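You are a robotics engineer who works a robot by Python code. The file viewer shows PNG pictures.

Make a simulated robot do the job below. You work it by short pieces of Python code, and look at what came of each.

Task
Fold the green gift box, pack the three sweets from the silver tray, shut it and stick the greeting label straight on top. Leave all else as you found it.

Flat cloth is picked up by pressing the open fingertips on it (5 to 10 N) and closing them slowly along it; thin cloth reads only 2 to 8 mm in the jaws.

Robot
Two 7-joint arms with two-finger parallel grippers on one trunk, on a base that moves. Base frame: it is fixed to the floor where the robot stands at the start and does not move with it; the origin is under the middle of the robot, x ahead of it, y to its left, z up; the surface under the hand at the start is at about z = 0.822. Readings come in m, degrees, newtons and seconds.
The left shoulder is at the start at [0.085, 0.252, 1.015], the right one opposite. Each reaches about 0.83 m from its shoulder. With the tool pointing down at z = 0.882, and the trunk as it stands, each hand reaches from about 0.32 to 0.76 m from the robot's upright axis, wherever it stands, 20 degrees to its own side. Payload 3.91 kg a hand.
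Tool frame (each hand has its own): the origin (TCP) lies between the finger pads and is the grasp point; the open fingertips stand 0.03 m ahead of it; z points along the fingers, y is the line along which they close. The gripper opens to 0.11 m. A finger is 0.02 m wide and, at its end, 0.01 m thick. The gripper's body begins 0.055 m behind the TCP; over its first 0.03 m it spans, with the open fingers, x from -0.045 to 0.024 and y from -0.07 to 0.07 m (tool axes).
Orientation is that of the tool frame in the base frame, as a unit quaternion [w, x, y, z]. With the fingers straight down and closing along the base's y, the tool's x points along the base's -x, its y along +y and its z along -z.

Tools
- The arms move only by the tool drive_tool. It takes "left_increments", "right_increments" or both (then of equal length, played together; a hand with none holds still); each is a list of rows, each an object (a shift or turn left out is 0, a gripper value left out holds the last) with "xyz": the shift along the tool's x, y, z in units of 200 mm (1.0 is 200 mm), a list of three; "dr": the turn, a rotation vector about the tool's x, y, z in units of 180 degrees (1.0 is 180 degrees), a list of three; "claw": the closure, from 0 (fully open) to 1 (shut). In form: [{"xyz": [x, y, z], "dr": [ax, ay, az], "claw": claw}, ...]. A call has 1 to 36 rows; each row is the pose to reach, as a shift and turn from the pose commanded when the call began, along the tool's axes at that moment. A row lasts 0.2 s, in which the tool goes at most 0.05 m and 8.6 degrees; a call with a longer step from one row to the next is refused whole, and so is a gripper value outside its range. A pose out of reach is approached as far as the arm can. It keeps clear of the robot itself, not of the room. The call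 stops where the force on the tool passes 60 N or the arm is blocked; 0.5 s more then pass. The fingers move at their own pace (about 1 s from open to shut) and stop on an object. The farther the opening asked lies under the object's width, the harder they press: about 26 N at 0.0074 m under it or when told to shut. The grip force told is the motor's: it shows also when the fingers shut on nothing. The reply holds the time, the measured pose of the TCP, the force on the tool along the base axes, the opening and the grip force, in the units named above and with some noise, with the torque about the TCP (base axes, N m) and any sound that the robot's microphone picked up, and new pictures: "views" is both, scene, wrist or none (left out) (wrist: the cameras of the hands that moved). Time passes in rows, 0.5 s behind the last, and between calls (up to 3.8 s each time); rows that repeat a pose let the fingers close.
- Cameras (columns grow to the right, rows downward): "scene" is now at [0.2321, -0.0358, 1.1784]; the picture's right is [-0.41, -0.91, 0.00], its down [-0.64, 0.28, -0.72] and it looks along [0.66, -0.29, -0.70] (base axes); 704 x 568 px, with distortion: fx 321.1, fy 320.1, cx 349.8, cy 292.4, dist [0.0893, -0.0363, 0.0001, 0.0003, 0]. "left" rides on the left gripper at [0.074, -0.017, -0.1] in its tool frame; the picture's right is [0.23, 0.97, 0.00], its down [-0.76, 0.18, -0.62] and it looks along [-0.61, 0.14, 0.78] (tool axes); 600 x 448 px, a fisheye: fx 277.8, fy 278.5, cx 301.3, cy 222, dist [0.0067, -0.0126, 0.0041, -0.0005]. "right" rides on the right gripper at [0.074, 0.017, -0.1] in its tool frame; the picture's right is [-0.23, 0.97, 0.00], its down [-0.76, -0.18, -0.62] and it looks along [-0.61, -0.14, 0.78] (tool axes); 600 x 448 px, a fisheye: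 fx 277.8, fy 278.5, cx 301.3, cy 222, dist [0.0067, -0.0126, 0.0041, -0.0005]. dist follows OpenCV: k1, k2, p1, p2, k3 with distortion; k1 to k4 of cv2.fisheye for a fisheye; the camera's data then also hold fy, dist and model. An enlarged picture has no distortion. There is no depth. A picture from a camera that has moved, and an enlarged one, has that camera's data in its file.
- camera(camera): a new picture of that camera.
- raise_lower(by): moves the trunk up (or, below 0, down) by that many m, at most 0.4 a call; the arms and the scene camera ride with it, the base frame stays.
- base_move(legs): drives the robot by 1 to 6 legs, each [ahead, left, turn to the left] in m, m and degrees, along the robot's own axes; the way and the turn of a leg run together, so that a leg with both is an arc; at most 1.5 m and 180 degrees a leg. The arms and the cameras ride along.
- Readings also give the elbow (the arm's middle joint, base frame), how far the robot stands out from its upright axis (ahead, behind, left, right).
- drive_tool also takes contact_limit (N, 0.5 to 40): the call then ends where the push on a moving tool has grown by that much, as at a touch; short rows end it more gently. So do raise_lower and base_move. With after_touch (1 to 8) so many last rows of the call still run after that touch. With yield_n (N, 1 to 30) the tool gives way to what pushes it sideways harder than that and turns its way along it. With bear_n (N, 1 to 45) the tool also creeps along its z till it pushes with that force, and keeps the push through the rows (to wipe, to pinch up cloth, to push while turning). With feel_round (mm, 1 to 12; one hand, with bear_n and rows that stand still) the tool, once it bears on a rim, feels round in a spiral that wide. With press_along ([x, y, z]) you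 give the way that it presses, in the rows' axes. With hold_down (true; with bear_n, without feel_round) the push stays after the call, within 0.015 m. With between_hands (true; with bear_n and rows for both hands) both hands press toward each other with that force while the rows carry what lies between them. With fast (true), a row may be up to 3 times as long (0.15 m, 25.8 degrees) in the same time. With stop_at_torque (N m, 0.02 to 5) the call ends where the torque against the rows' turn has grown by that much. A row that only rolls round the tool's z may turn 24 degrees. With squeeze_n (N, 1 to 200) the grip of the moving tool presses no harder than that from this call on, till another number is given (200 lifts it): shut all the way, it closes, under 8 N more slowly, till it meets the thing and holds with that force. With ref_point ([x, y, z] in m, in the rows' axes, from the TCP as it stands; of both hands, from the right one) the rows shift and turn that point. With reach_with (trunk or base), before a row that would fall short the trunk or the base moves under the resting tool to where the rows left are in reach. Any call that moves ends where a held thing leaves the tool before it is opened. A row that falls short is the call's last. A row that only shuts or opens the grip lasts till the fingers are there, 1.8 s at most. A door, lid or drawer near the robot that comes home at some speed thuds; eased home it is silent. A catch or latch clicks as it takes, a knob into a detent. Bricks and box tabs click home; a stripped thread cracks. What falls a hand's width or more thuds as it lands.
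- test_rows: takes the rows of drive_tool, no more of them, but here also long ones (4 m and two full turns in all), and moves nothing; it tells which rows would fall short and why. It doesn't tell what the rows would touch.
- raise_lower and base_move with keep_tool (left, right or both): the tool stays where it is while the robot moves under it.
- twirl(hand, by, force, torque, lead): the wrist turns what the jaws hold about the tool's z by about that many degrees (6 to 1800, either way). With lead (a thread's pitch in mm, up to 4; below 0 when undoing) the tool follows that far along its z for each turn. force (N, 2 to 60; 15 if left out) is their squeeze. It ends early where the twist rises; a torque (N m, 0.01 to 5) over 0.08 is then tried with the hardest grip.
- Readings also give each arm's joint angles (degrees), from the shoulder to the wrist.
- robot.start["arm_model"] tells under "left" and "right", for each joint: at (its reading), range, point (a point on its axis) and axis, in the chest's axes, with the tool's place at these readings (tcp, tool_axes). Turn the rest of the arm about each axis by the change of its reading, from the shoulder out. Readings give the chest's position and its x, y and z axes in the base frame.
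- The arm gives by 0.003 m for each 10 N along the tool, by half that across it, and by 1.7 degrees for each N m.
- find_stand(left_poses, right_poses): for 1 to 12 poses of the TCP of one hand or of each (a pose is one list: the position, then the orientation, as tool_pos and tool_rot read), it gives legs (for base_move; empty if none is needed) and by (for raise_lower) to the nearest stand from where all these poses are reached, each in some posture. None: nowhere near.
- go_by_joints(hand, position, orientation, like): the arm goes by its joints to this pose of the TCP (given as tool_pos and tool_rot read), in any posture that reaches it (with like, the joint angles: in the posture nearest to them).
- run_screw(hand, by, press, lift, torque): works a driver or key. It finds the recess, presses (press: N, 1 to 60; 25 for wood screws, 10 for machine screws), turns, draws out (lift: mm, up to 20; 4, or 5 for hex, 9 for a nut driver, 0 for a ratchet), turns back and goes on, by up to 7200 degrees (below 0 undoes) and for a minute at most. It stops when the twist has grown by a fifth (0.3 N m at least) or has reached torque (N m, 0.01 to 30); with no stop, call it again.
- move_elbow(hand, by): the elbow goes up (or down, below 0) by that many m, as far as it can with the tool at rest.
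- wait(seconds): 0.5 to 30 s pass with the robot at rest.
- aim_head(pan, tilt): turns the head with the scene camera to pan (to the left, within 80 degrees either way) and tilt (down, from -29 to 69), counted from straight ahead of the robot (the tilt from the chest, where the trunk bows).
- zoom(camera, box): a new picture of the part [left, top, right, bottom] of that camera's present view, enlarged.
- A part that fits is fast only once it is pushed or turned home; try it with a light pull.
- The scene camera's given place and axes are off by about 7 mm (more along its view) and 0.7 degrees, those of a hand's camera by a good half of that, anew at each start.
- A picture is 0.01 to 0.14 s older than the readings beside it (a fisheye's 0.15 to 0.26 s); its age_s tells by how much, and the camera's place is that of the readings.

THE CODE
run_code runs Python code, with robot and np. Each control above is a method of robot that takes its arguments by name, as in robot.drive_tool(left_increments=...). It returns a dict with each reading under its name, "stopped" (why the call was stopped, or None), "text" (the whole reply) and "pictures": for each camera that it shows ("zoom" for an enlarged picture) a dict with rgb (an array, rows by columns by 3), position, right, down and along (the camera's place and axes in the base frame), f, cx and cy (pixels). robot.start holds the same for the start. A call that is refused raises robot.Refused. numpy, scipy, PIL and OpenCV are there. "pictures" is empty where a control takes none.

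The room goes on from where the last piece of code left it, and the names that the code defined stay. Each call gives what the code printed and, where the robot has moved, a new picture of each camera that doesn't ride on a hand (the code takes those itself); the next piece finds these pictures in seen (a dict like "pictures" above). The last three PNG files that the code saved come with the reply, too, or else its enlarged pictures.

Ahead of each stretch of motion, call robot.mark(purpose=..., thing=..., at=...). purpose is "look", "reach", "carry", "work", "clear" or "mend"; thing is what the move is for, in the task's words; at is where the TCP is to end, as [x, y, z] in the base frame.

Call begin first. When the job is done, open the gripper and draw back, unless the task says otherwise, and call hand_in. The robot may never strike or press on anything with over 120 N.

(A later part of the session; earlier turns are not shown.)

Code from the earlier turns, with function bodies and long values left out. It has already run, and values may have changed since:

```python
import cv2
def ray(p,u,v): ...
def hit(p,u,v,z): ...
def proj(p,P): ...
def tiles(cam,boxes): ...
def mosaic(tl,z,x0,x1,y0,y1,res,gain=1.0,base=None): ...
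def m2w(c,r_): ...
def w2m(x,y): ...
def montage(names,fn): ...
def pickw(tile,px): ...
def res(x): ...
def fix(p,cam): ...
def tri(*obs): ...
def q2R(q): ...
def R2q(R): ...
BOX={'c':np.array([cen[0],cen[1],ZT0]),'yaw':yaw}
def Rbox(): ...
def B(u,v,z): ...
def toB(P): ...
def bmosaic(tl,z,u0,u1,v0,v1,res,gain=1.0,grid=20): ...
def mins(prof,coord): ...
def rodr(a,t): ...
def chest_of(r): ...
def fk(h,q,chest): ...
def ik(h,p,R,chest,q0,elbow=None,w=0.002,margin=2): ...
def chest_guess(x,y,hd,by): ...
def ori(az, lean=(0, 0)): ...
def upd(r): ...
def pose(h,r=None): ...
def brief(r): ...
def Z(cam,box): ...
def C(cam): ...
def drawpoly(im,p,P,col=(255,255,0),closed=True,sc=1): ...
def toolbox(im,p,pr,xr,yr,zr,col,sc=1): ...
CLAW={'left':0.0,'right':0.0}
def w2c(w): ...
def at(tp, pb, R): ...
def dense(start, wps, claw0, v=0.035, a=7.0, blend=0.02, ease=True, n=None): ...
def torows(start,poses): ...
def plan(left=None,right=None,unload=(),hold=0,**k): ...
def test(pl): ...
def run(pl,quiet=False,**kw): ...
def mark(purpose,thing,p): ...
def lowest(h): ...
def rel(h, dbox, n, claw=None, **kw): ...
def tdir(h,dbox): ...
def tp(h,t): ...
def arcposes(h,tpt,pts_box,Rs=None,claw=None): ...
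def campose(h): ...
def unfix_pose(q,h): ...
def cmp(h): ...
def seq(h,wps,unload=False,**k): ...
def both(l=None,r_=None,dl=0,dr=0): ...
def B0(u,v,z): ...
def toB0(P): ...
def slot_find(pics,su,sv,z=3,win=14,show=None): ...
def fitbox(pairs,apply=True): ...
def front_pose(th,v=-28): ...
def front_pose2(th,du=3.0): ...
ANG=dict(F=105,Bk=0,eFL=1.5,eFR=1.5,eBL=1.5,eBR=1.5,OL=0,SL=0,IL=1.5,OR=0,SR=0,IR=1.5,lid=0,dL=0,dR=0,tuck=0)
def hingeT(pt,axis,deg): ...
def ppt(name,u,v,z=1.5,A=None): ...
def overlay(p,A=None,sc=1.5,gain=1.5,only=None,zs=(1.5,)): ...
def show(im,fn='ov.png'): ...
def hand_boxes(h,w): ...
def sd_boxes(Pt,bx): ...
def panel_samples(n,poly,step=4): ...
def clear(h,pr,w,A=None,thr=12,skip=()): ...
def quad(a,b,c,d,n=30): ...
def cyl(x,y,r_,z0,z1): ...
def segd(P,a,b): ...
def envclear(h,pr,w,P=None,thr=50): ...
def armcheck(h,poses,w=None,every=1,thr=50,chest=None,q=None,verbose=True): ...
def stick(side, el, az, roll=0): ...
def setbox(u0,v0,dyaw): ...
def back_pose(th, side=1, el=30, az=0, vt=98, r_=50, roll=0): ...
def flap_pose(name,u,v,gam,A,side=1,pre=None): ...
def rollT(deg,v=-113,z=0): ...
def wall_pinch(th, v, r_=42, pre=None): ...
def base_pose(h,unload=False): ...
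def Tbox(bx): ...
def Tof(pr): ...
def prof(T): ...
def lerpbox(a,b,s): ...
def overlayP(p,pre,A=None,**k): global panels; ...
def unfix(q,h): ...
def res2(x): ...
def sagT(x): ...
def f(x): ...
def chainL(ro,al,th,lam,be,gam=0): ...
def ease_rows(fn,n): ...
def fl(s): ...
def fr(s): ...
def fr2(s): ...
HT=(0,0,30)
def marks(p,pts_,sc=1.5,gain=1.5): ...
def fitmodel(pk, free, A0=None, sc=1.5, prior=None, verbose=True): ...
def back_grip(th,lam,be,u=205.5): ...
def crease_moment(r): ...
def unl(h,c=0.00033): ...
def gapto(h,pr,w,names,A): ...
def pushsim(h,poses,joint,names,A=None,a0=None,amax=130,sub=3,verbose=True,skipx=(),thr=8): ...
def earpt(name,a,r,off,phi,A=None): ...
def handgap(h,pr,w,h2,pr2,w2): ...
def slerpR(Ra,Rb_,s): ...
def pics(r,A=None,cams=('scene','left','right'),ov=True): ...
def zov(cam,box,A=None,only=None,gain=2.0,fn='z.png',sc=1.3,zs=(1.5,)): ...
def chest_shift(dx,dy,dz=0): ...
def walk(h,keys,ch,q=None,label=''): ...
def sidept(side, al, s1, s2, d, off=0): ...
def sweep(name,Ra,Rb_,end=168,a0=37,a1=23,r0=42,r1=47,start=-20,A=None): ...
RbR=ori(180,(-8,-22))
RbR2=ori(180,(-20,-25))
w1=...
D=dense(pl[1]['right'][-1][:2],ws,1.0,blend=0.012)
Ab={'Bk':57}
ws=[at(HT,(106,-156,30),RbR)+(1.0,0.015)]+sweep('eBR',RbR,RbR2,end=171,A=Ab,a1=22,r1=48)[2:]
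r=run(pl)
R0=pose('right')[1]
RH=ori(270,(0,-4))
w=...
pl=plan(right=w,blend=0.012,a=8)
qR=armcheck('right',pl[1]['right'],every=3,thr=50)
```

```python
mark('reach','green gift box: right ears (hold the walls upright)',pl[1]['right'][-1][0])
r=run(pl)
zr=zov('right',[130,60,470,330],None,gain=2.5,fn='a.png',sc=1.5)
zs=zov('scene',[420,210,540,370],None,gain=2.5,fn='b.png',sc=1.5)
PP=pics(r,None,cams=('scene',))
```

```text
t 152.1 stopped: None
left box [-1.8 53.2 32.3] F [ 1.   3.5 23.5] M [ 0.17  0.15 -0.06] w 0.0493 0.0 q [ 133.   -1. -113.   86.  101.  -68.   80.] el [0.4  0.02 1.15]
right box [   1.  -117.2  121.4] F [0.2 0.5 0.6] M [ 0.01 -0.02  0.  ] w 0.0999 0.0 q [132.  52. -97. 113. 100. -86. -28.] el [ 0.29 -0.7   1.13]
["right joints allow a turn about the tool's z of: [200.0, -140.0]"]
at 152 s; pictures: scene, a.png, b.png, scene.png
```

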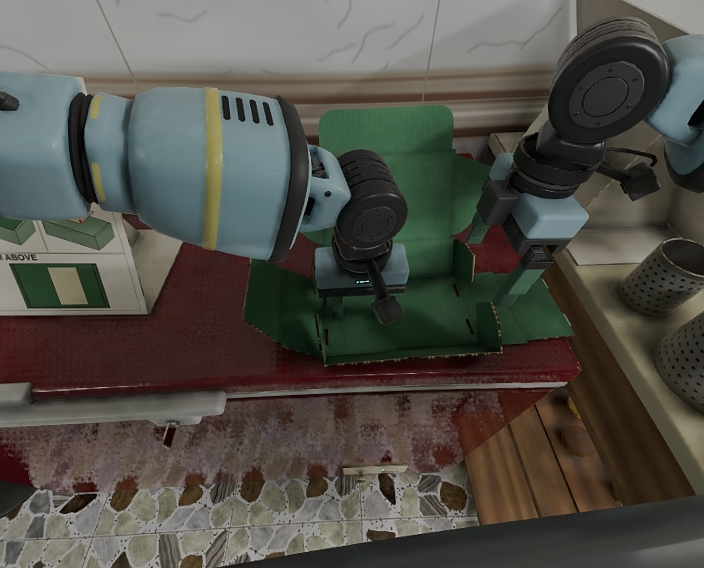

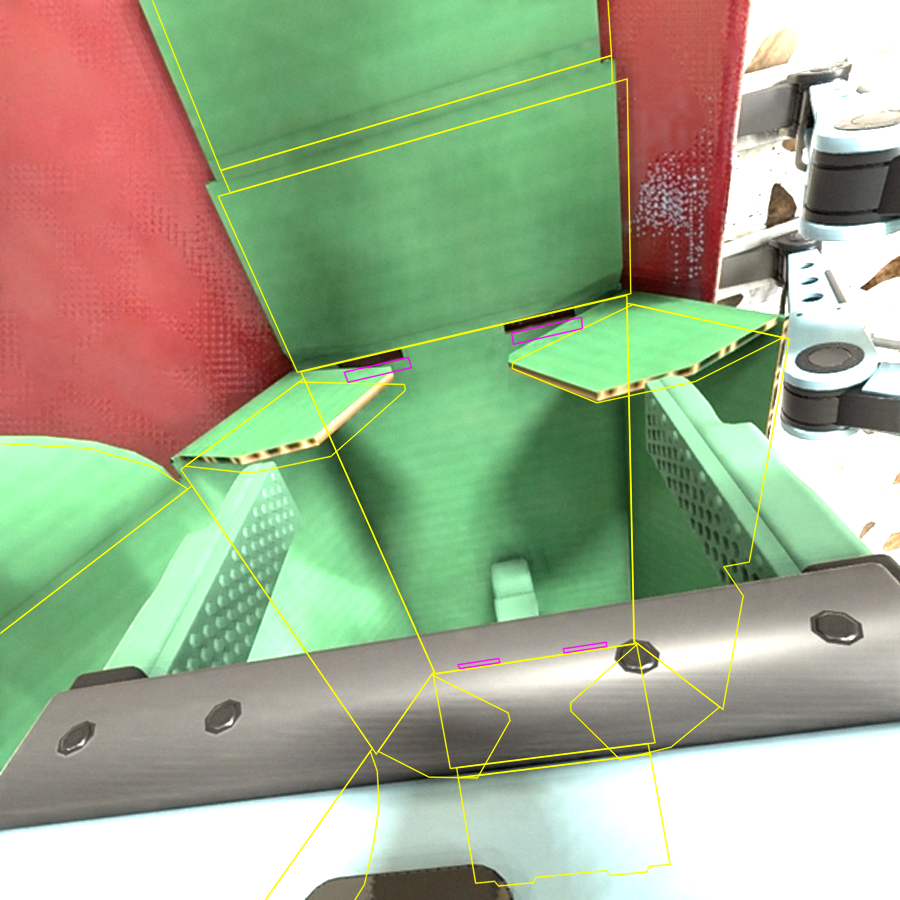

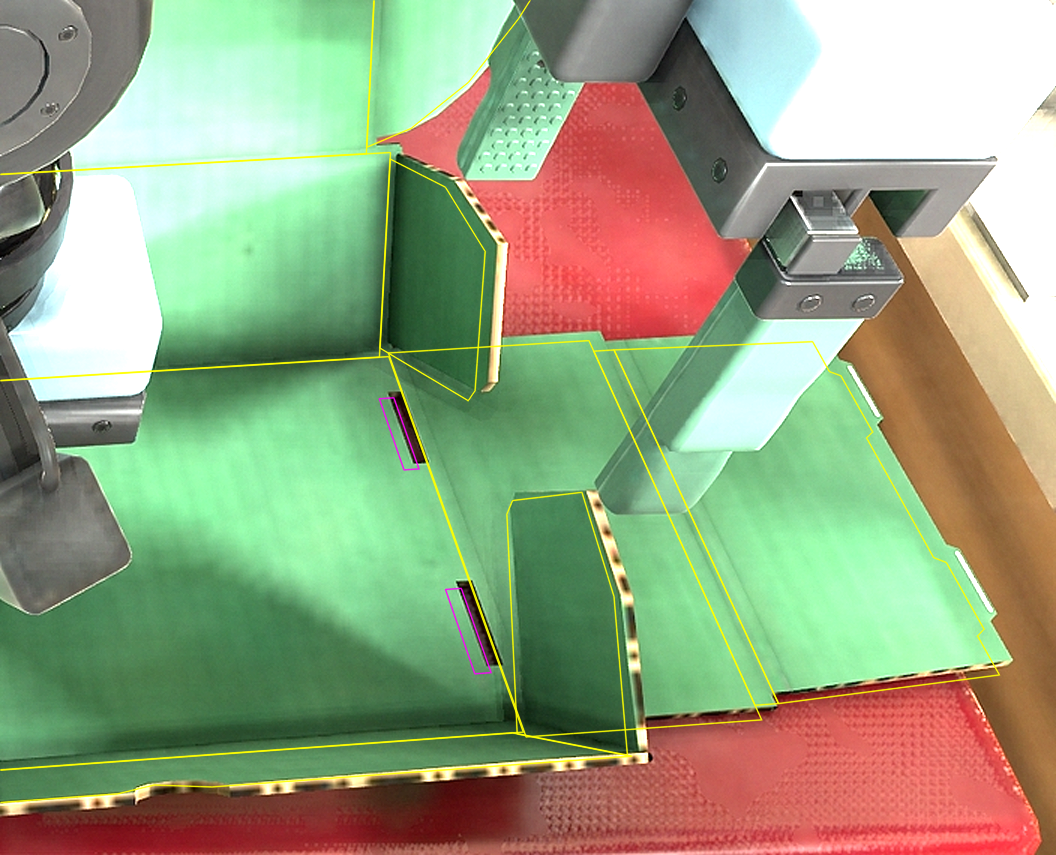

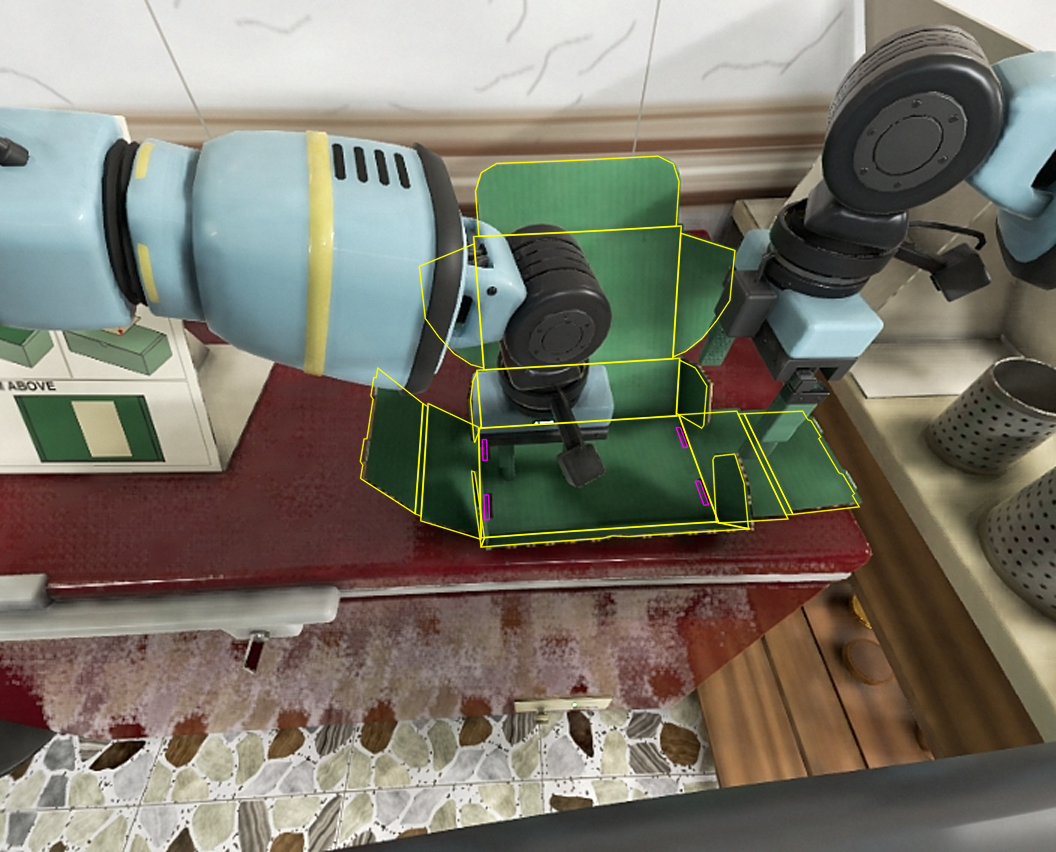

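```python
pkr=[(zr,'base',(-35.2,-107,3),(541,321)),(zr,'base',(21.4,-109.3,3),(402,350)),(zr,'OR',(68.5,-178.7,3),(206,184)),(zr,'OR',(-68.5,-178.7,3),(617,83)),
 (zr,'eFR',(-114,-172.5,1.5),(597,395)),(zr,'eFR',(-74,-172.5,1.5),(512,366)),(zr,'eFR',(-127.5,-147,1.5),(690,374)),(zr,'eFR',(-130,-110,1.5),(784,321)),
 (zr,'eBR',(114,-172.5,1.5),(317,440)),(zr,'eBR',(74,-172.5,1.5),(391,377)),(zr,'eBR',(127.5,-147,1.5),(238,460)),(zr,'eBR',(130,-110,1.5),(179,461))]
pks=[(zs,'base',(35.2,-107,3),(408,427)),(zs,'base',(-35.2,-107,3),(478,622)),(zs,'eBR',(114,-172.5,1.5),(503,243)),(zs,'eBR',(74,-172.5,1.5),(493,384)),(zs,'eBR',(127.5,-147,1.5),(461,181)),(zs,'eBR',(130,-110,1.5),(399,157)),
 (zs,'eFR',(-114,-172.5,1.5),(592,492)),(zs,'eFR',(-127.5,-147,1.5),(627,597)),(zs,'eFR',(-130,-110,1.5),(643,755))]
fr=['du','dv','yaw','F','Bk','eFR','eBR']
d1,T1=fitmodel(pkr,fr); d2,T2=fitmodel(pks,fr); d3,T3=fitmodel(pkr+pks,fr)
for d,T in ((d1,T1),(d2,T2),(d3,T3)):
    A={k:d[k] for k in ANG}
    print([(T@np.r_[ppt(n,s*114,-172.5,1.5,A),1])[:3].round(1) for n,s in (('eFR',-1),('eBR',1))],(T@[0,-110,0,1]).round(1))
# where the camera sees its own fingertips
for s in (1,-1):
    for x in (10,-10): print(s,x,(proj(zr,pose('right')[0]+pose('right')[1]@np.array([x,s*50,30])/1000)[0]+0.5)*1.5-0.5)
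```

```text
{'du': 2.2, 'dv': -2.7, 'yaw': 0.0, 'F': 55.1, 'Bk': 56.4, 'eFR': 87.5, 'eBR': 82.8} max res mm 5.6
{'du': 1.3, 'dv': -3.8, 'yaw': 0.2, 'F': 55.2, 'Bk': 55.8, 'eFR': 88.5, 'eBR': 83.9} max res mm 1.1
{'du': 1.8, 'dv': -3.0, 'yaw': 0.1, 'F': 55.2, 'Bk': 56.2, 'eFR': 87.8, 'eBR': 83.1} max res mm 6.3
[array([ -40.5, -115.4,   75.8]), array([  43.6, -120.5,   75. ])] [   2.2 -112.7    0.     1. ]
[array([ -40.8, -115.5,   75.8]), array([  43.7, -120.3,   75.3])] [   1.7 -113.8    0.     1. ]
[array([ -40.5, -115.5,   75.7]), array([  43.6, -120.5,   75.1])] [   2. -113.    0.    1.]
1 10 [641.2477 385.051 ]
1 -10 [642.9995 452.3931]
-1 10 [276.1614 462.9584]
-1 -10 [304.004  519.2185]
at 152 s; pictures: none, as the robot has not moved
```

```python
def applyfit(d):
    BOX['c']=BOX['c']+Rbox()@np.array([d['du'],d['dv'],0])/1000; BOX['yaw']+=np.radians(d['yaw'])
    for k in ANG: ANG[k]=float(d[k])
for p_,n,q,px in pkr:
    A={k:d1[k] for k in ANG}; P=(T1@np.r_[ppt(n,*q,A),1])[:3]; print(n,q,((proj(p_,B(*P))[0]+0.5)*1.5-0.5-px).round(0))
d3,T3=fitmodel([x for x in pkr if x[2]!=(-130,-110,1.5)]+pks,fr); applyfit(d3)
def earcontact(name,th,r_=55.0,phi=None):
    su=-1 if name[1]=='F' else 1; wall='F' if su<0 else 'Bk'; sv=1 if name[2]=='L' else -1
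    A={wall:th}; 
    if phi is not None: A[name]=phi
    rr=np.linspace(0,62.5,126); aa=np.interp(rr,[0,37,62.5],[63,60.5,47])
    P=np.array([ppt(name,su*(67+a),sv*(110+r),1.5,A) for a,r in zip(aa,rr)])
    c=P[np.argmin(abs(rr-r_))]; uin=abs(c[0]); m=(su*P[:,0]>=uin)&(su*P[:,0]<=uin+7.5)
    i=np.argmax(np.where(m,P[:,2],-1)); return su*uin,P[i,1],P[i,2]
for th in (55,60,65,70,75,80,85,88,91): print(th,np.round(earcontact('eFR',th),1),np.round(earcontact('eBR',th+1),1))
print(tp('right',HT))
```

```text
base (-35.2, -107, 3) [-1.  4.]
base (21.4, -109.3, 3) [-1.  2.]
OR (68.5, -178.7, 3) [0. 5.]
OR (-68.5, -178.7, 3) [  3. -14.]
eFR (-114, -172.5, 1.5) [0. 2.]
eFR (-74, -172.5, 1.5) [-3. -1.]
eFR (-127.5, -147, 1.5) [ 5. -1.]
eFR (-130, -110, 1.5) [-3.  6.]
eBR (114, -172.5, 1.5) [-0.  0.]
eBR (74, -172.5, 1.5) [ 3. -2.]
eBR (127.5, -147, 1.5) [0. 2.]
eBR (130, -110, 1.5) [-3. -0.]
{'du': 2.4, 'dv': -2.7, 'yaw': -0.2, 'F': 55.4, 'Bk': 56.2, 'eFR': 87.2, 'eBR': 82.9} max res mm 5.3
55 [ -51.2 -112.6   74.8] [  50.3 -116.8   74.3]
60 [ -44.9 -112.6   73.1] [  44.  -116.8   72.5]
65 [ -38.8 -112.3   71.3] [  37.9 -116.    70.8]
70 [ -32.8 -112.3   69.2] [  32.  -116.    68.6]
75 [ -27.1 -112.3   66.6] [  26.4 -116.    65.9]
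80 [ -21.7 -112.3   63.5] [  21.1 -115.9   63. ]
85 [ -16.7 -112.3   60.1] [  16.1 -115.9   59.4]
88 [ -13.9 -112.3   57.8] [  13.3 -115.9   57. ]
91 [ -11.2 -112.3   55.6] [  10.7 -115.8   54.8]
[  -0.9848 -112.2386   91.4812]
at 152 s; pictures: none, as the robot has not moved
```

```python
RH=ori(270,(0,-4))
mark('reach','green gift box: right ears (hold the walls upright)',at(HT,(-0.4,-114.3,74.5),RH)[0])
pl=arcposes('right',HT,[(-0.6,-113.5,87),(-0.4,-114.3,82),(-0.4,-114.3,78),(-0.4,-114.3,75),(-0.4,-114.3,73),(-0.4,-114.3,71)],[RH]*6)
r=run(pl,contact_limit=2.5); print(tp('right',HT))
zr=zov('right',[130,60,470,330],None,gain=2.5,fn='a.png',sc=1.5)
zs=zov('scene',[420,210,540,370],None,gain=2.5,fn='b.png',sc=1.5)
```

```text
t 153.7 stopped: stopped in row 6 (right hand): the force on the tool changed by as much as was asked; the commanded pose now lies on the row's line, as far along as the tool got
left box [-1.9 53.7 32.8] F [ 0.4 -0.4  2.6] M [-0.01 -0.02 -0.03] w 0.0486 0.1 q [ 133.   -1. -113.   86.  102.  -68.   80.] el [0.4  0.01 1.15]
right box [  -0.5 -116.1  104.9] F [-0.1 -0.9  1.6] M [-0.01  0.04  0.  ] w 0.0998 0.0 q [131.  53. -98. 113.  98. -84. -28.] el [ 0.29 -0.7   1.13]
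["right joints allow a turn about the tool's z of: [200.0, -140.0]", "stopped in row 6 (right hand): the force on the tool changed by as much as was asked; the commanded pose now lies on the row's line, as far along as the tool got"]
[  -0.5769 -113.9174   74.9811]
at 154 s; pictures: scene, a.png, b.png
```

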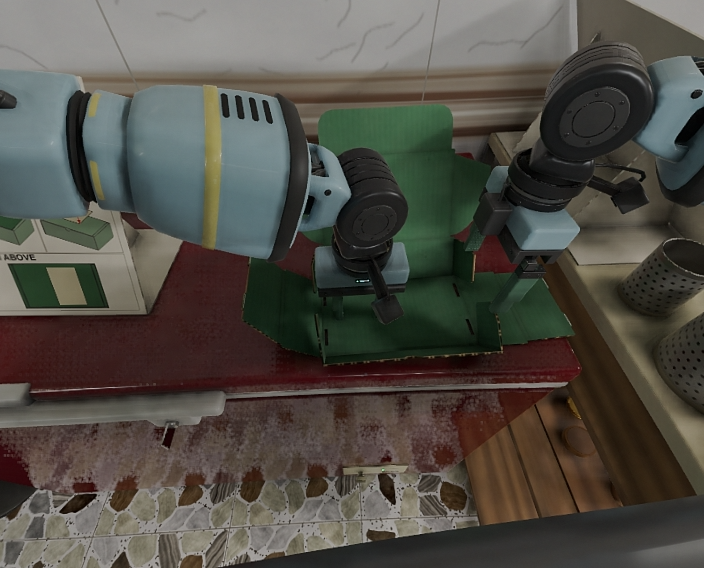

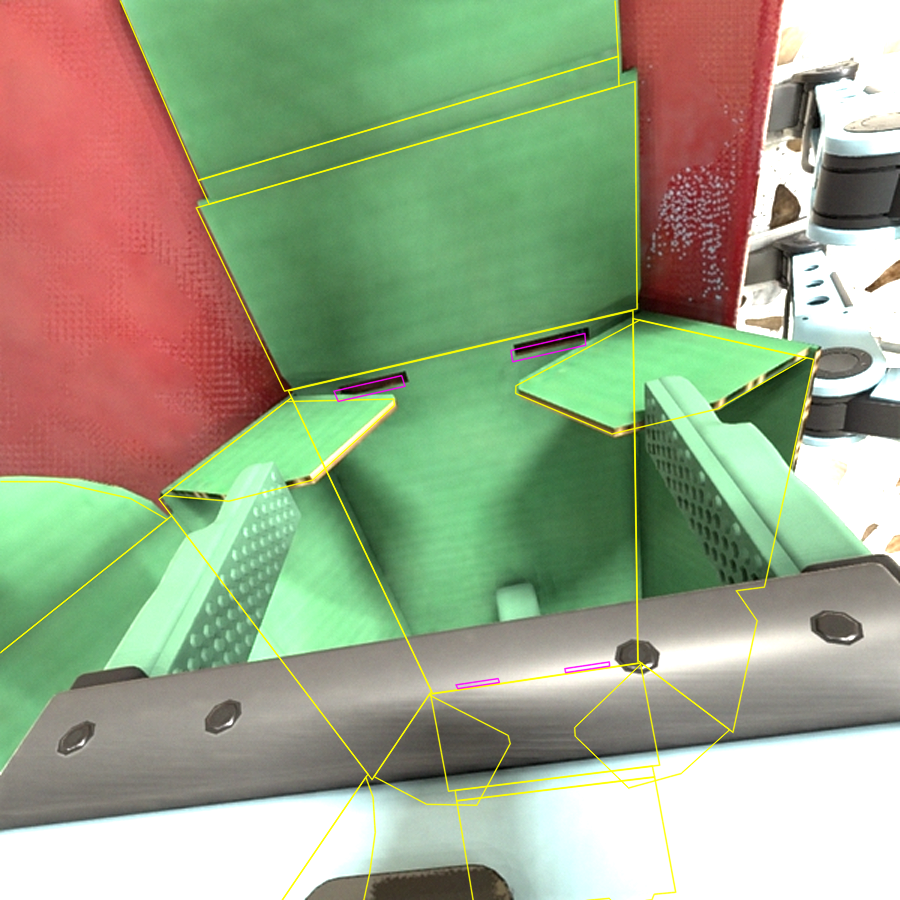

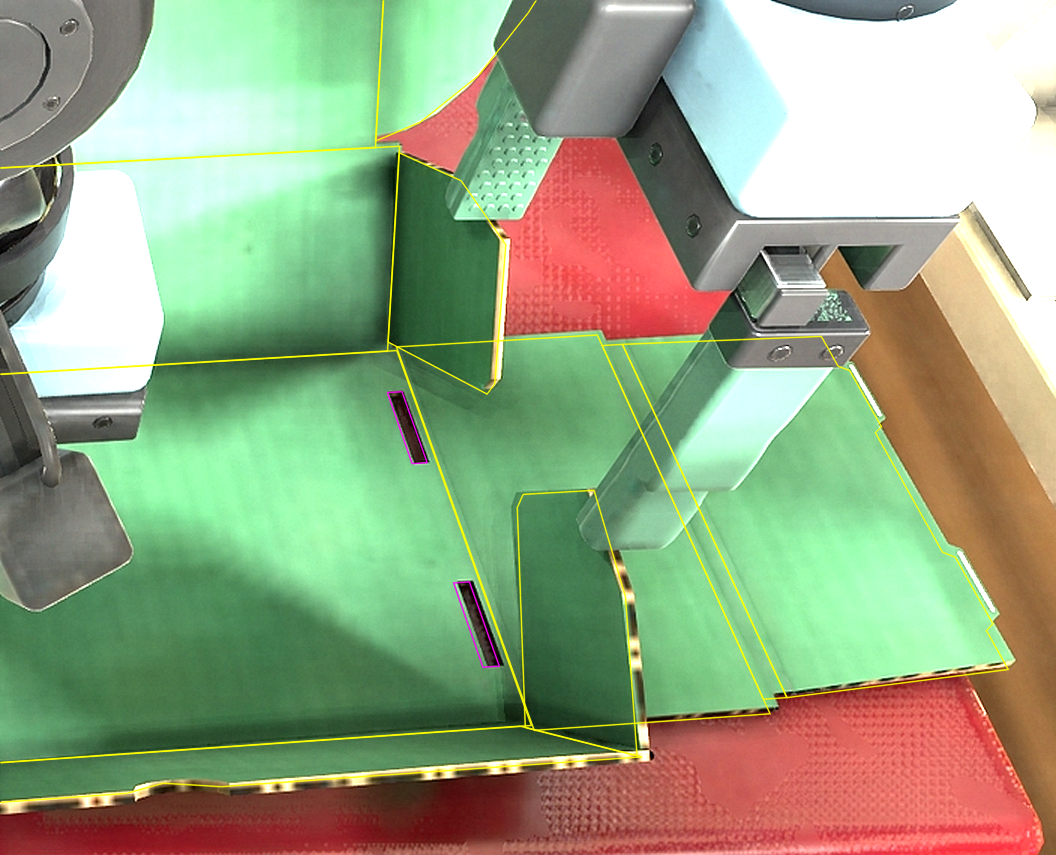

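```python
pR,RR=pose('right'); t0=tp('right',HT)
ths=[56,58.5,61,63.5,66,68.5,71,73.5,76,78.5,81,83.5,86]
pts=[];cl=[]
for i,th in enumerate(ths):
    a=np.array(earcontact('eFR',th-0.5)); b=np.array(earcontact('eBR',th+0.3))
    pts.append(((a[0]+b[0])/2,(a[1]+b[1])/2,(a[2]+b[2])/2-1.8)); cl.append(w2c(b[0]-a[0]) if i else CLAW['right'])
print(np.round(pts,1).tolist(),np.round(110*(1-np.array(cl)),1))
# the jaws lead the arm by about a row: hold their order back by half a row
cl2=[cl[0]]+[(cl[i]+cl[i-1])/2 for i in range(1,len(cl))]+[cl[-1]]; cl2[1]=cl[0]; pts.append(pts[-1])
print(np.round(110*(1-np.array(cl2)),1))
pl=arcposes('right',HT,pts,[RH]*len(pts),claw=cl2)
pL,RL=pose('left'); sl=((pL,RL),[(pL+np.array([0,0,-0.003]),RL,CLAW['left']),(pL+np.array([0,0,-0.005]),RL,CLAW['left'])])
pl=both(sl,(pl[0]['right'],pl[1]['right']))
mark('work','green gift box: front and back wall upright by the right ears',pl[1]['right'][-1][0])
r=run(pl); print(tp('right',HT))
A={'F':86,'Bk':86}
zr=zov('right',[130,60,470,330],A,gain=2.5,fn='a.png',sc=1.5)
PP=pics(r,A,cams=('scene','left'))
```

```text
[[-0.4, -114.7, 72.6], [-0.4, -114.7, 71.8], [-0.3, -114.7, 70.9], [-0.3, -114.1, 70.0], [-0.3, -114.1, 69.1], [-0.3, -114.1, 68.1], [-0.3, -114.1, 66.9], [-0.3, -114.1, 65.6], [-0.3, -114.1, 64.2], [-0.3, -114.1, 62.7], [-0.2, -114.1, 61.2], [-0.2, -114.1, 59.5], [-0.2, -114.1, 57.7]] [100.   94.1  87.9  81.7  75.7  69.7  63.9  58.2  52.6  47.2  42.   36.9  32.1]
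[100.  100.   91.   84.8  78.7  72.7  66.8  61.   55.4  49.9  44.6  39.5  34.5  32.1]
t 157.6 stopped: None
left box [-2.  53.7 32.6] F [ 0.4  0.6 13.2] M [0.07 0.09 0.  ] w 0.0486 0.1 q [ 133.   -1. -112.   86.  101.  -68.   80.] el [0.4  0.01 1.15]
right box [  -1.8 -116.1   91.2] F [-2.3 -0.8  9.6] M [ 0.03  0.05 -0.02] w 0.0315 0.1 q [129.  53. -99. 113.  96. -83. -28.] el [ 0.29 -0.7   1.12]
["left joints allow a turn about the tool's z of: [250.0, -90.0]", "right joints allow a turn about the tool's z of: [200.0, -140.0]"]
[  -1.7475 -114.0944   61.2665]
at 158 s; pictures: scene, a.png, scene.png, left.png
```

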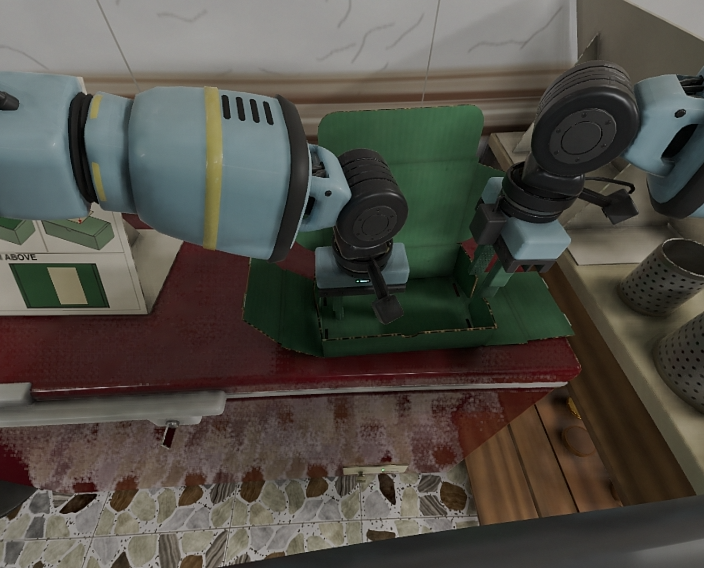

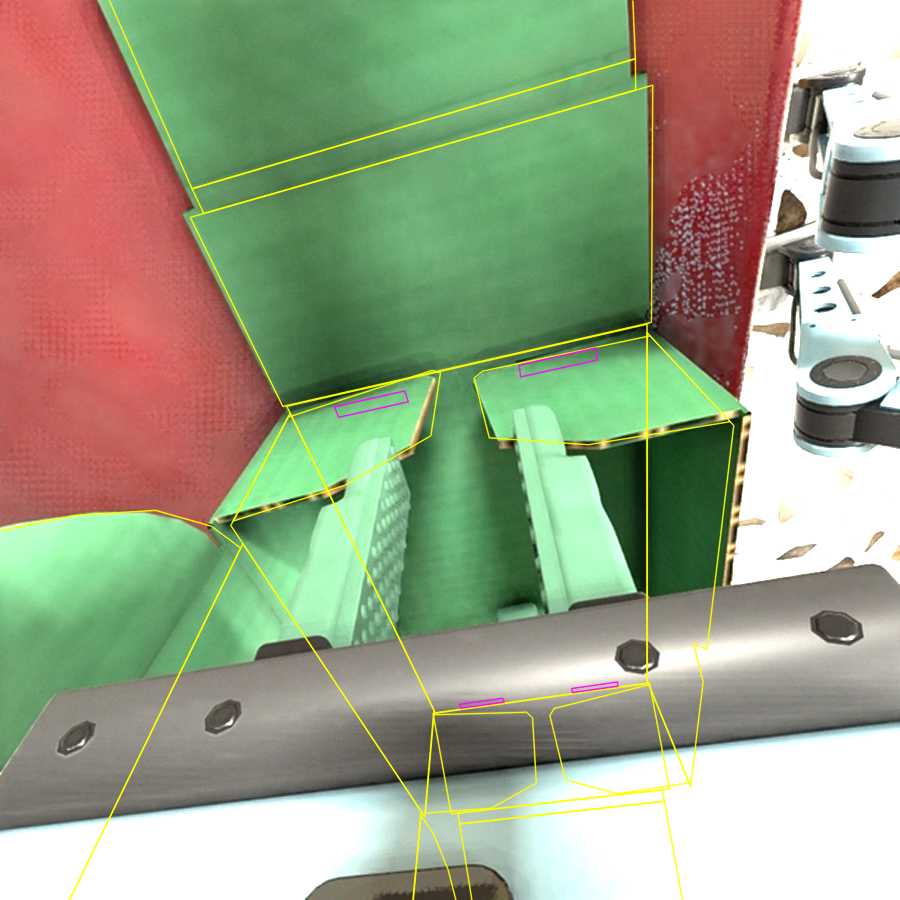

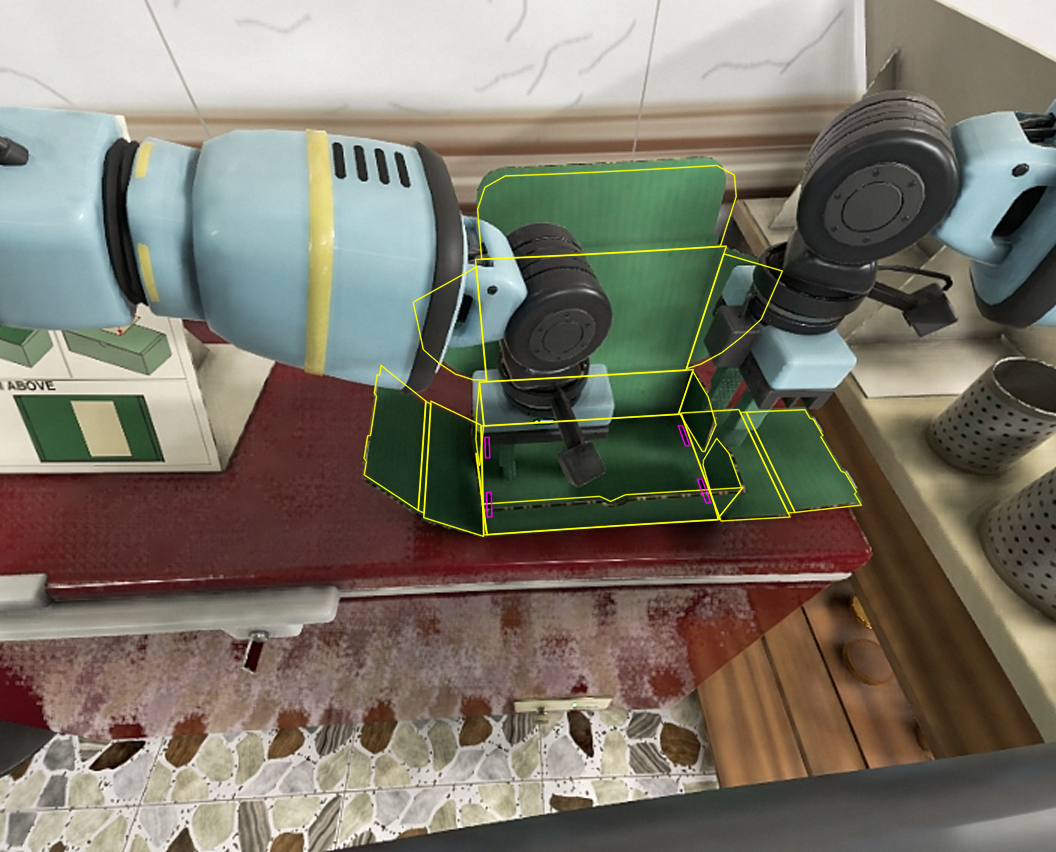

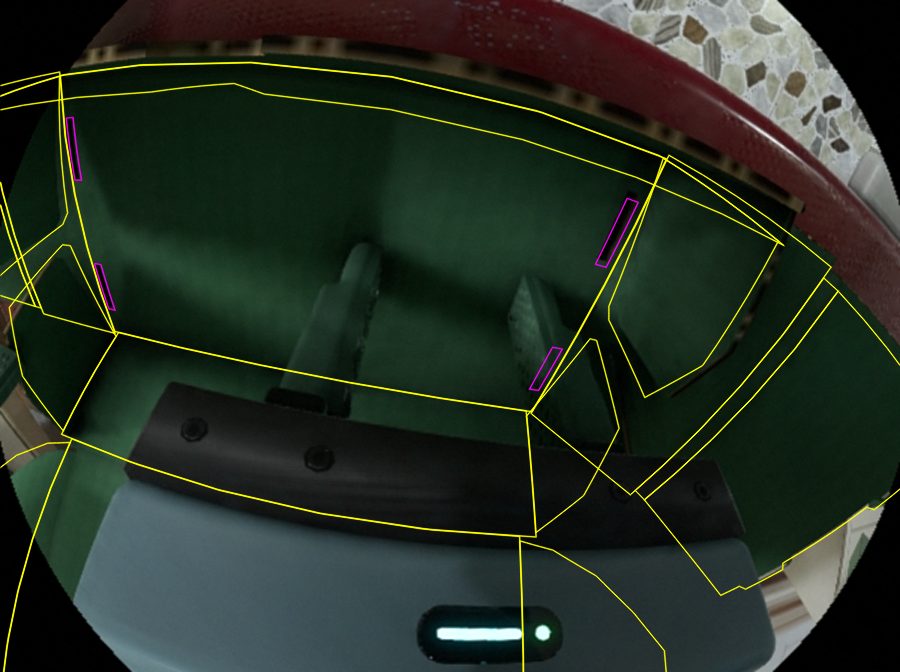

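```python
pts=[];cl=[]
for th in (82.5,85,87.5,90,91):
    a=np.array(earcontact('eFR',th,60.5)); b=np.array(earcontact('eBR',th,60.8))
    pts.append((-0.3,-114.1,(a[2]+b[2])/2-3.5)); cl.append(b[0]-a[0])
print(np.round(pts,1).tolist(),np.round(cl,1))
ws_=[28,23.5,18.7,14,10.5]
pR,RR=unl('right')
poses=[at(HT,p_,RH)+(w2c(w_),) for p_,w_ in zip(pts,ws_)]; poses.append(at(HT,(-0.3,-114.1,pts[-1][2]-1.5),RH)+(w2c(10.5),))
print(toB(pR+RR@[0,0,.03]))
st=at(HT,(-0.2,-114.1,57.7),RH)   # the pose commanded last
mark('work','green gift box: front and back wall upright by the right ears',poses[-1][0])
r=run(({'right':st},{'right':poses})); print(tp('right',HT))
A={'F':90,'Bk':90}
zr=zov('right',[200,120,420,330],A,gain=2.5,fn='a.png',sc=1.5)
PP=pics(r,A,cams=('scene','left'))
```

```text
[[-0.3, -114.1, 56.2], [-0.3, -114.1, 54.1], [-0.3, -114.1, 51.9], [-0.3, -114.1, 49.9], [-0.3, -114.1, 49.0]] [26.6 21.8 17.3 13.  11.4]
[  -0.9573 -113.8477   58.0971]
t 159.1 stopped: None
left box [-2.  53.7 32.6] F [ 0.3  0.8 13.4] M [ 0.1   0.07 -0.03] w 0.0486 0.0 q [ 133.   -1. -113.   85.  101.  -68.   80.] el [0.4  0.01 1.15]
right box [  -0.5 -114.8   83.1] F [ 0.6 -1.1 14.1] M [ 0.05 -0.01 -0.04] w 0.0086 0.1 q [128.  53. -99. 113.  95. -82. -27.] el [ 0.29 -0.7   1.12]
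["right joints allow a turn about the tool's z of: [200.0, -140.0]"]
[  -0.369  -112.7787   53.1696]
at 159 s; pictures: scene, a.png, scene.png, left.png
```

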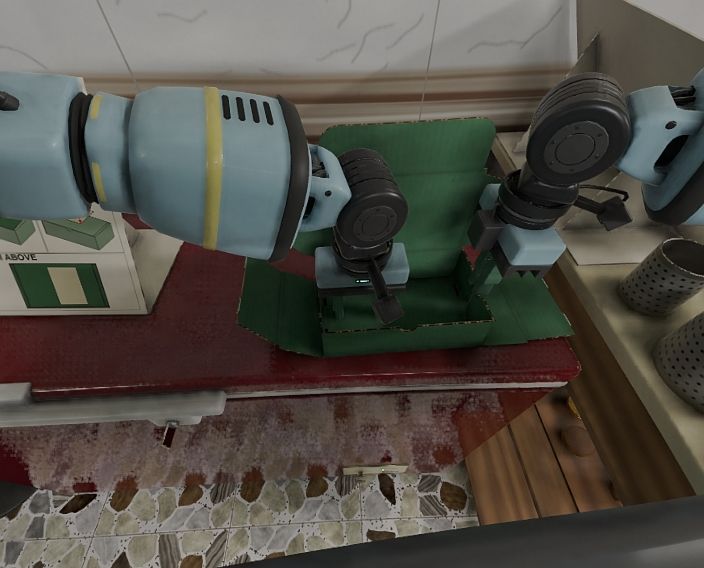

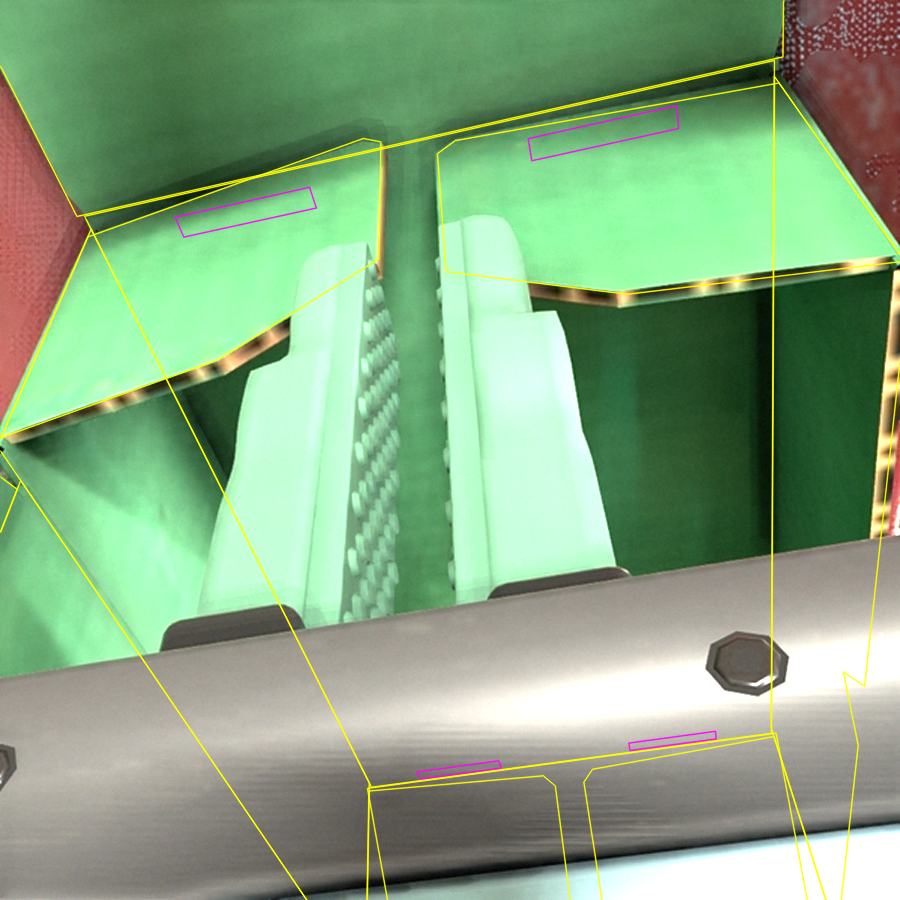

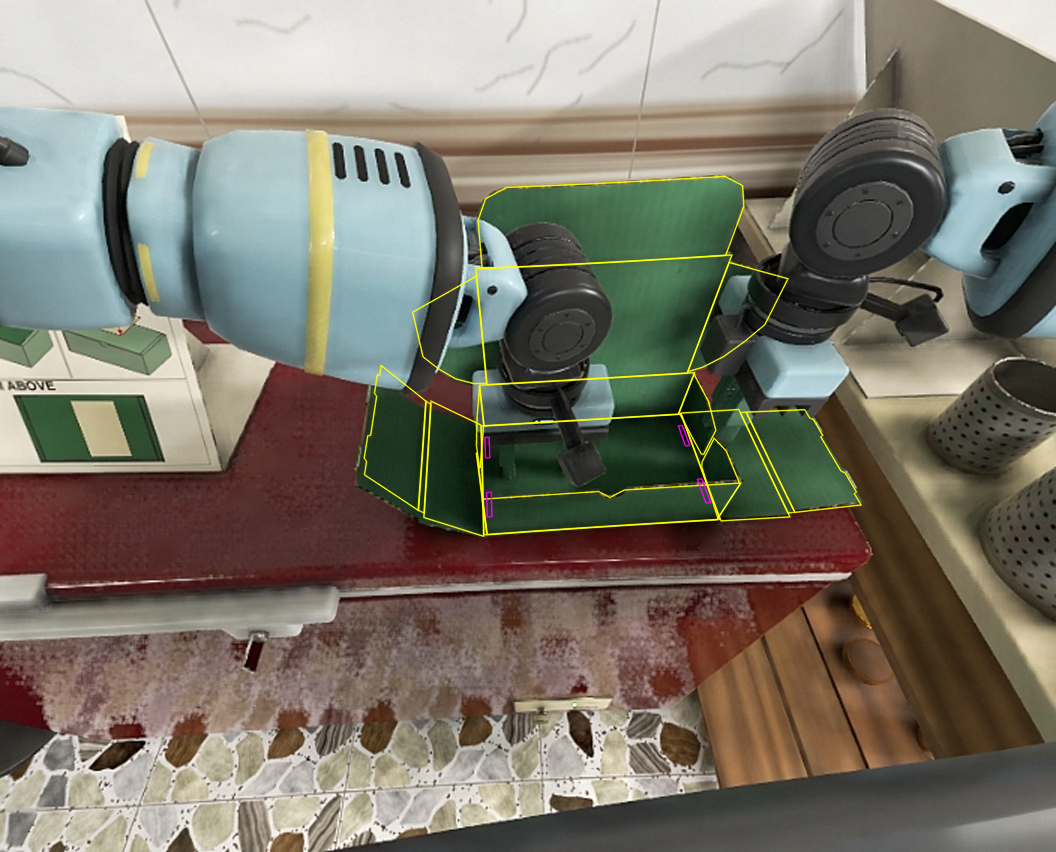

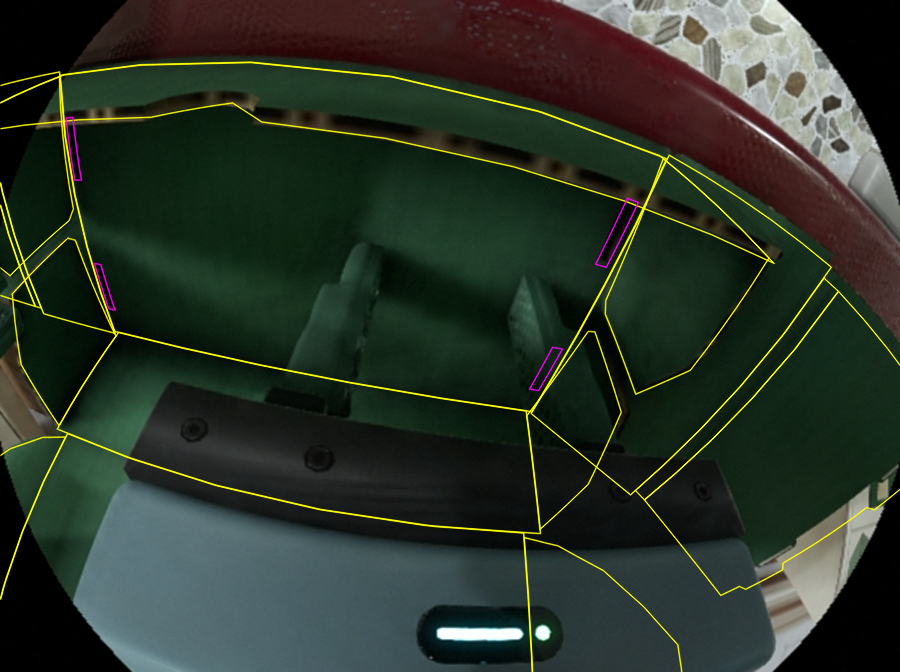

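```python
ANG['F']=89; ANG['Bk']=90
A={'OL':36}
zl=zov('left',[340,60,580,360],A,gain=4,fn='a.png',sc=1.5)
zs=zov('scene',[225,235,345,365],A,gain=3,fn='b.png',sc=1.5)
show(np.clip(cv2.resize(zl['rgb'],None,fx=1.5,fy=1.5)*5.0,0,255).astype(np.uint8),'c.png')
```

```text
at 159 s; pictures: a.png, b.png, c.png
```

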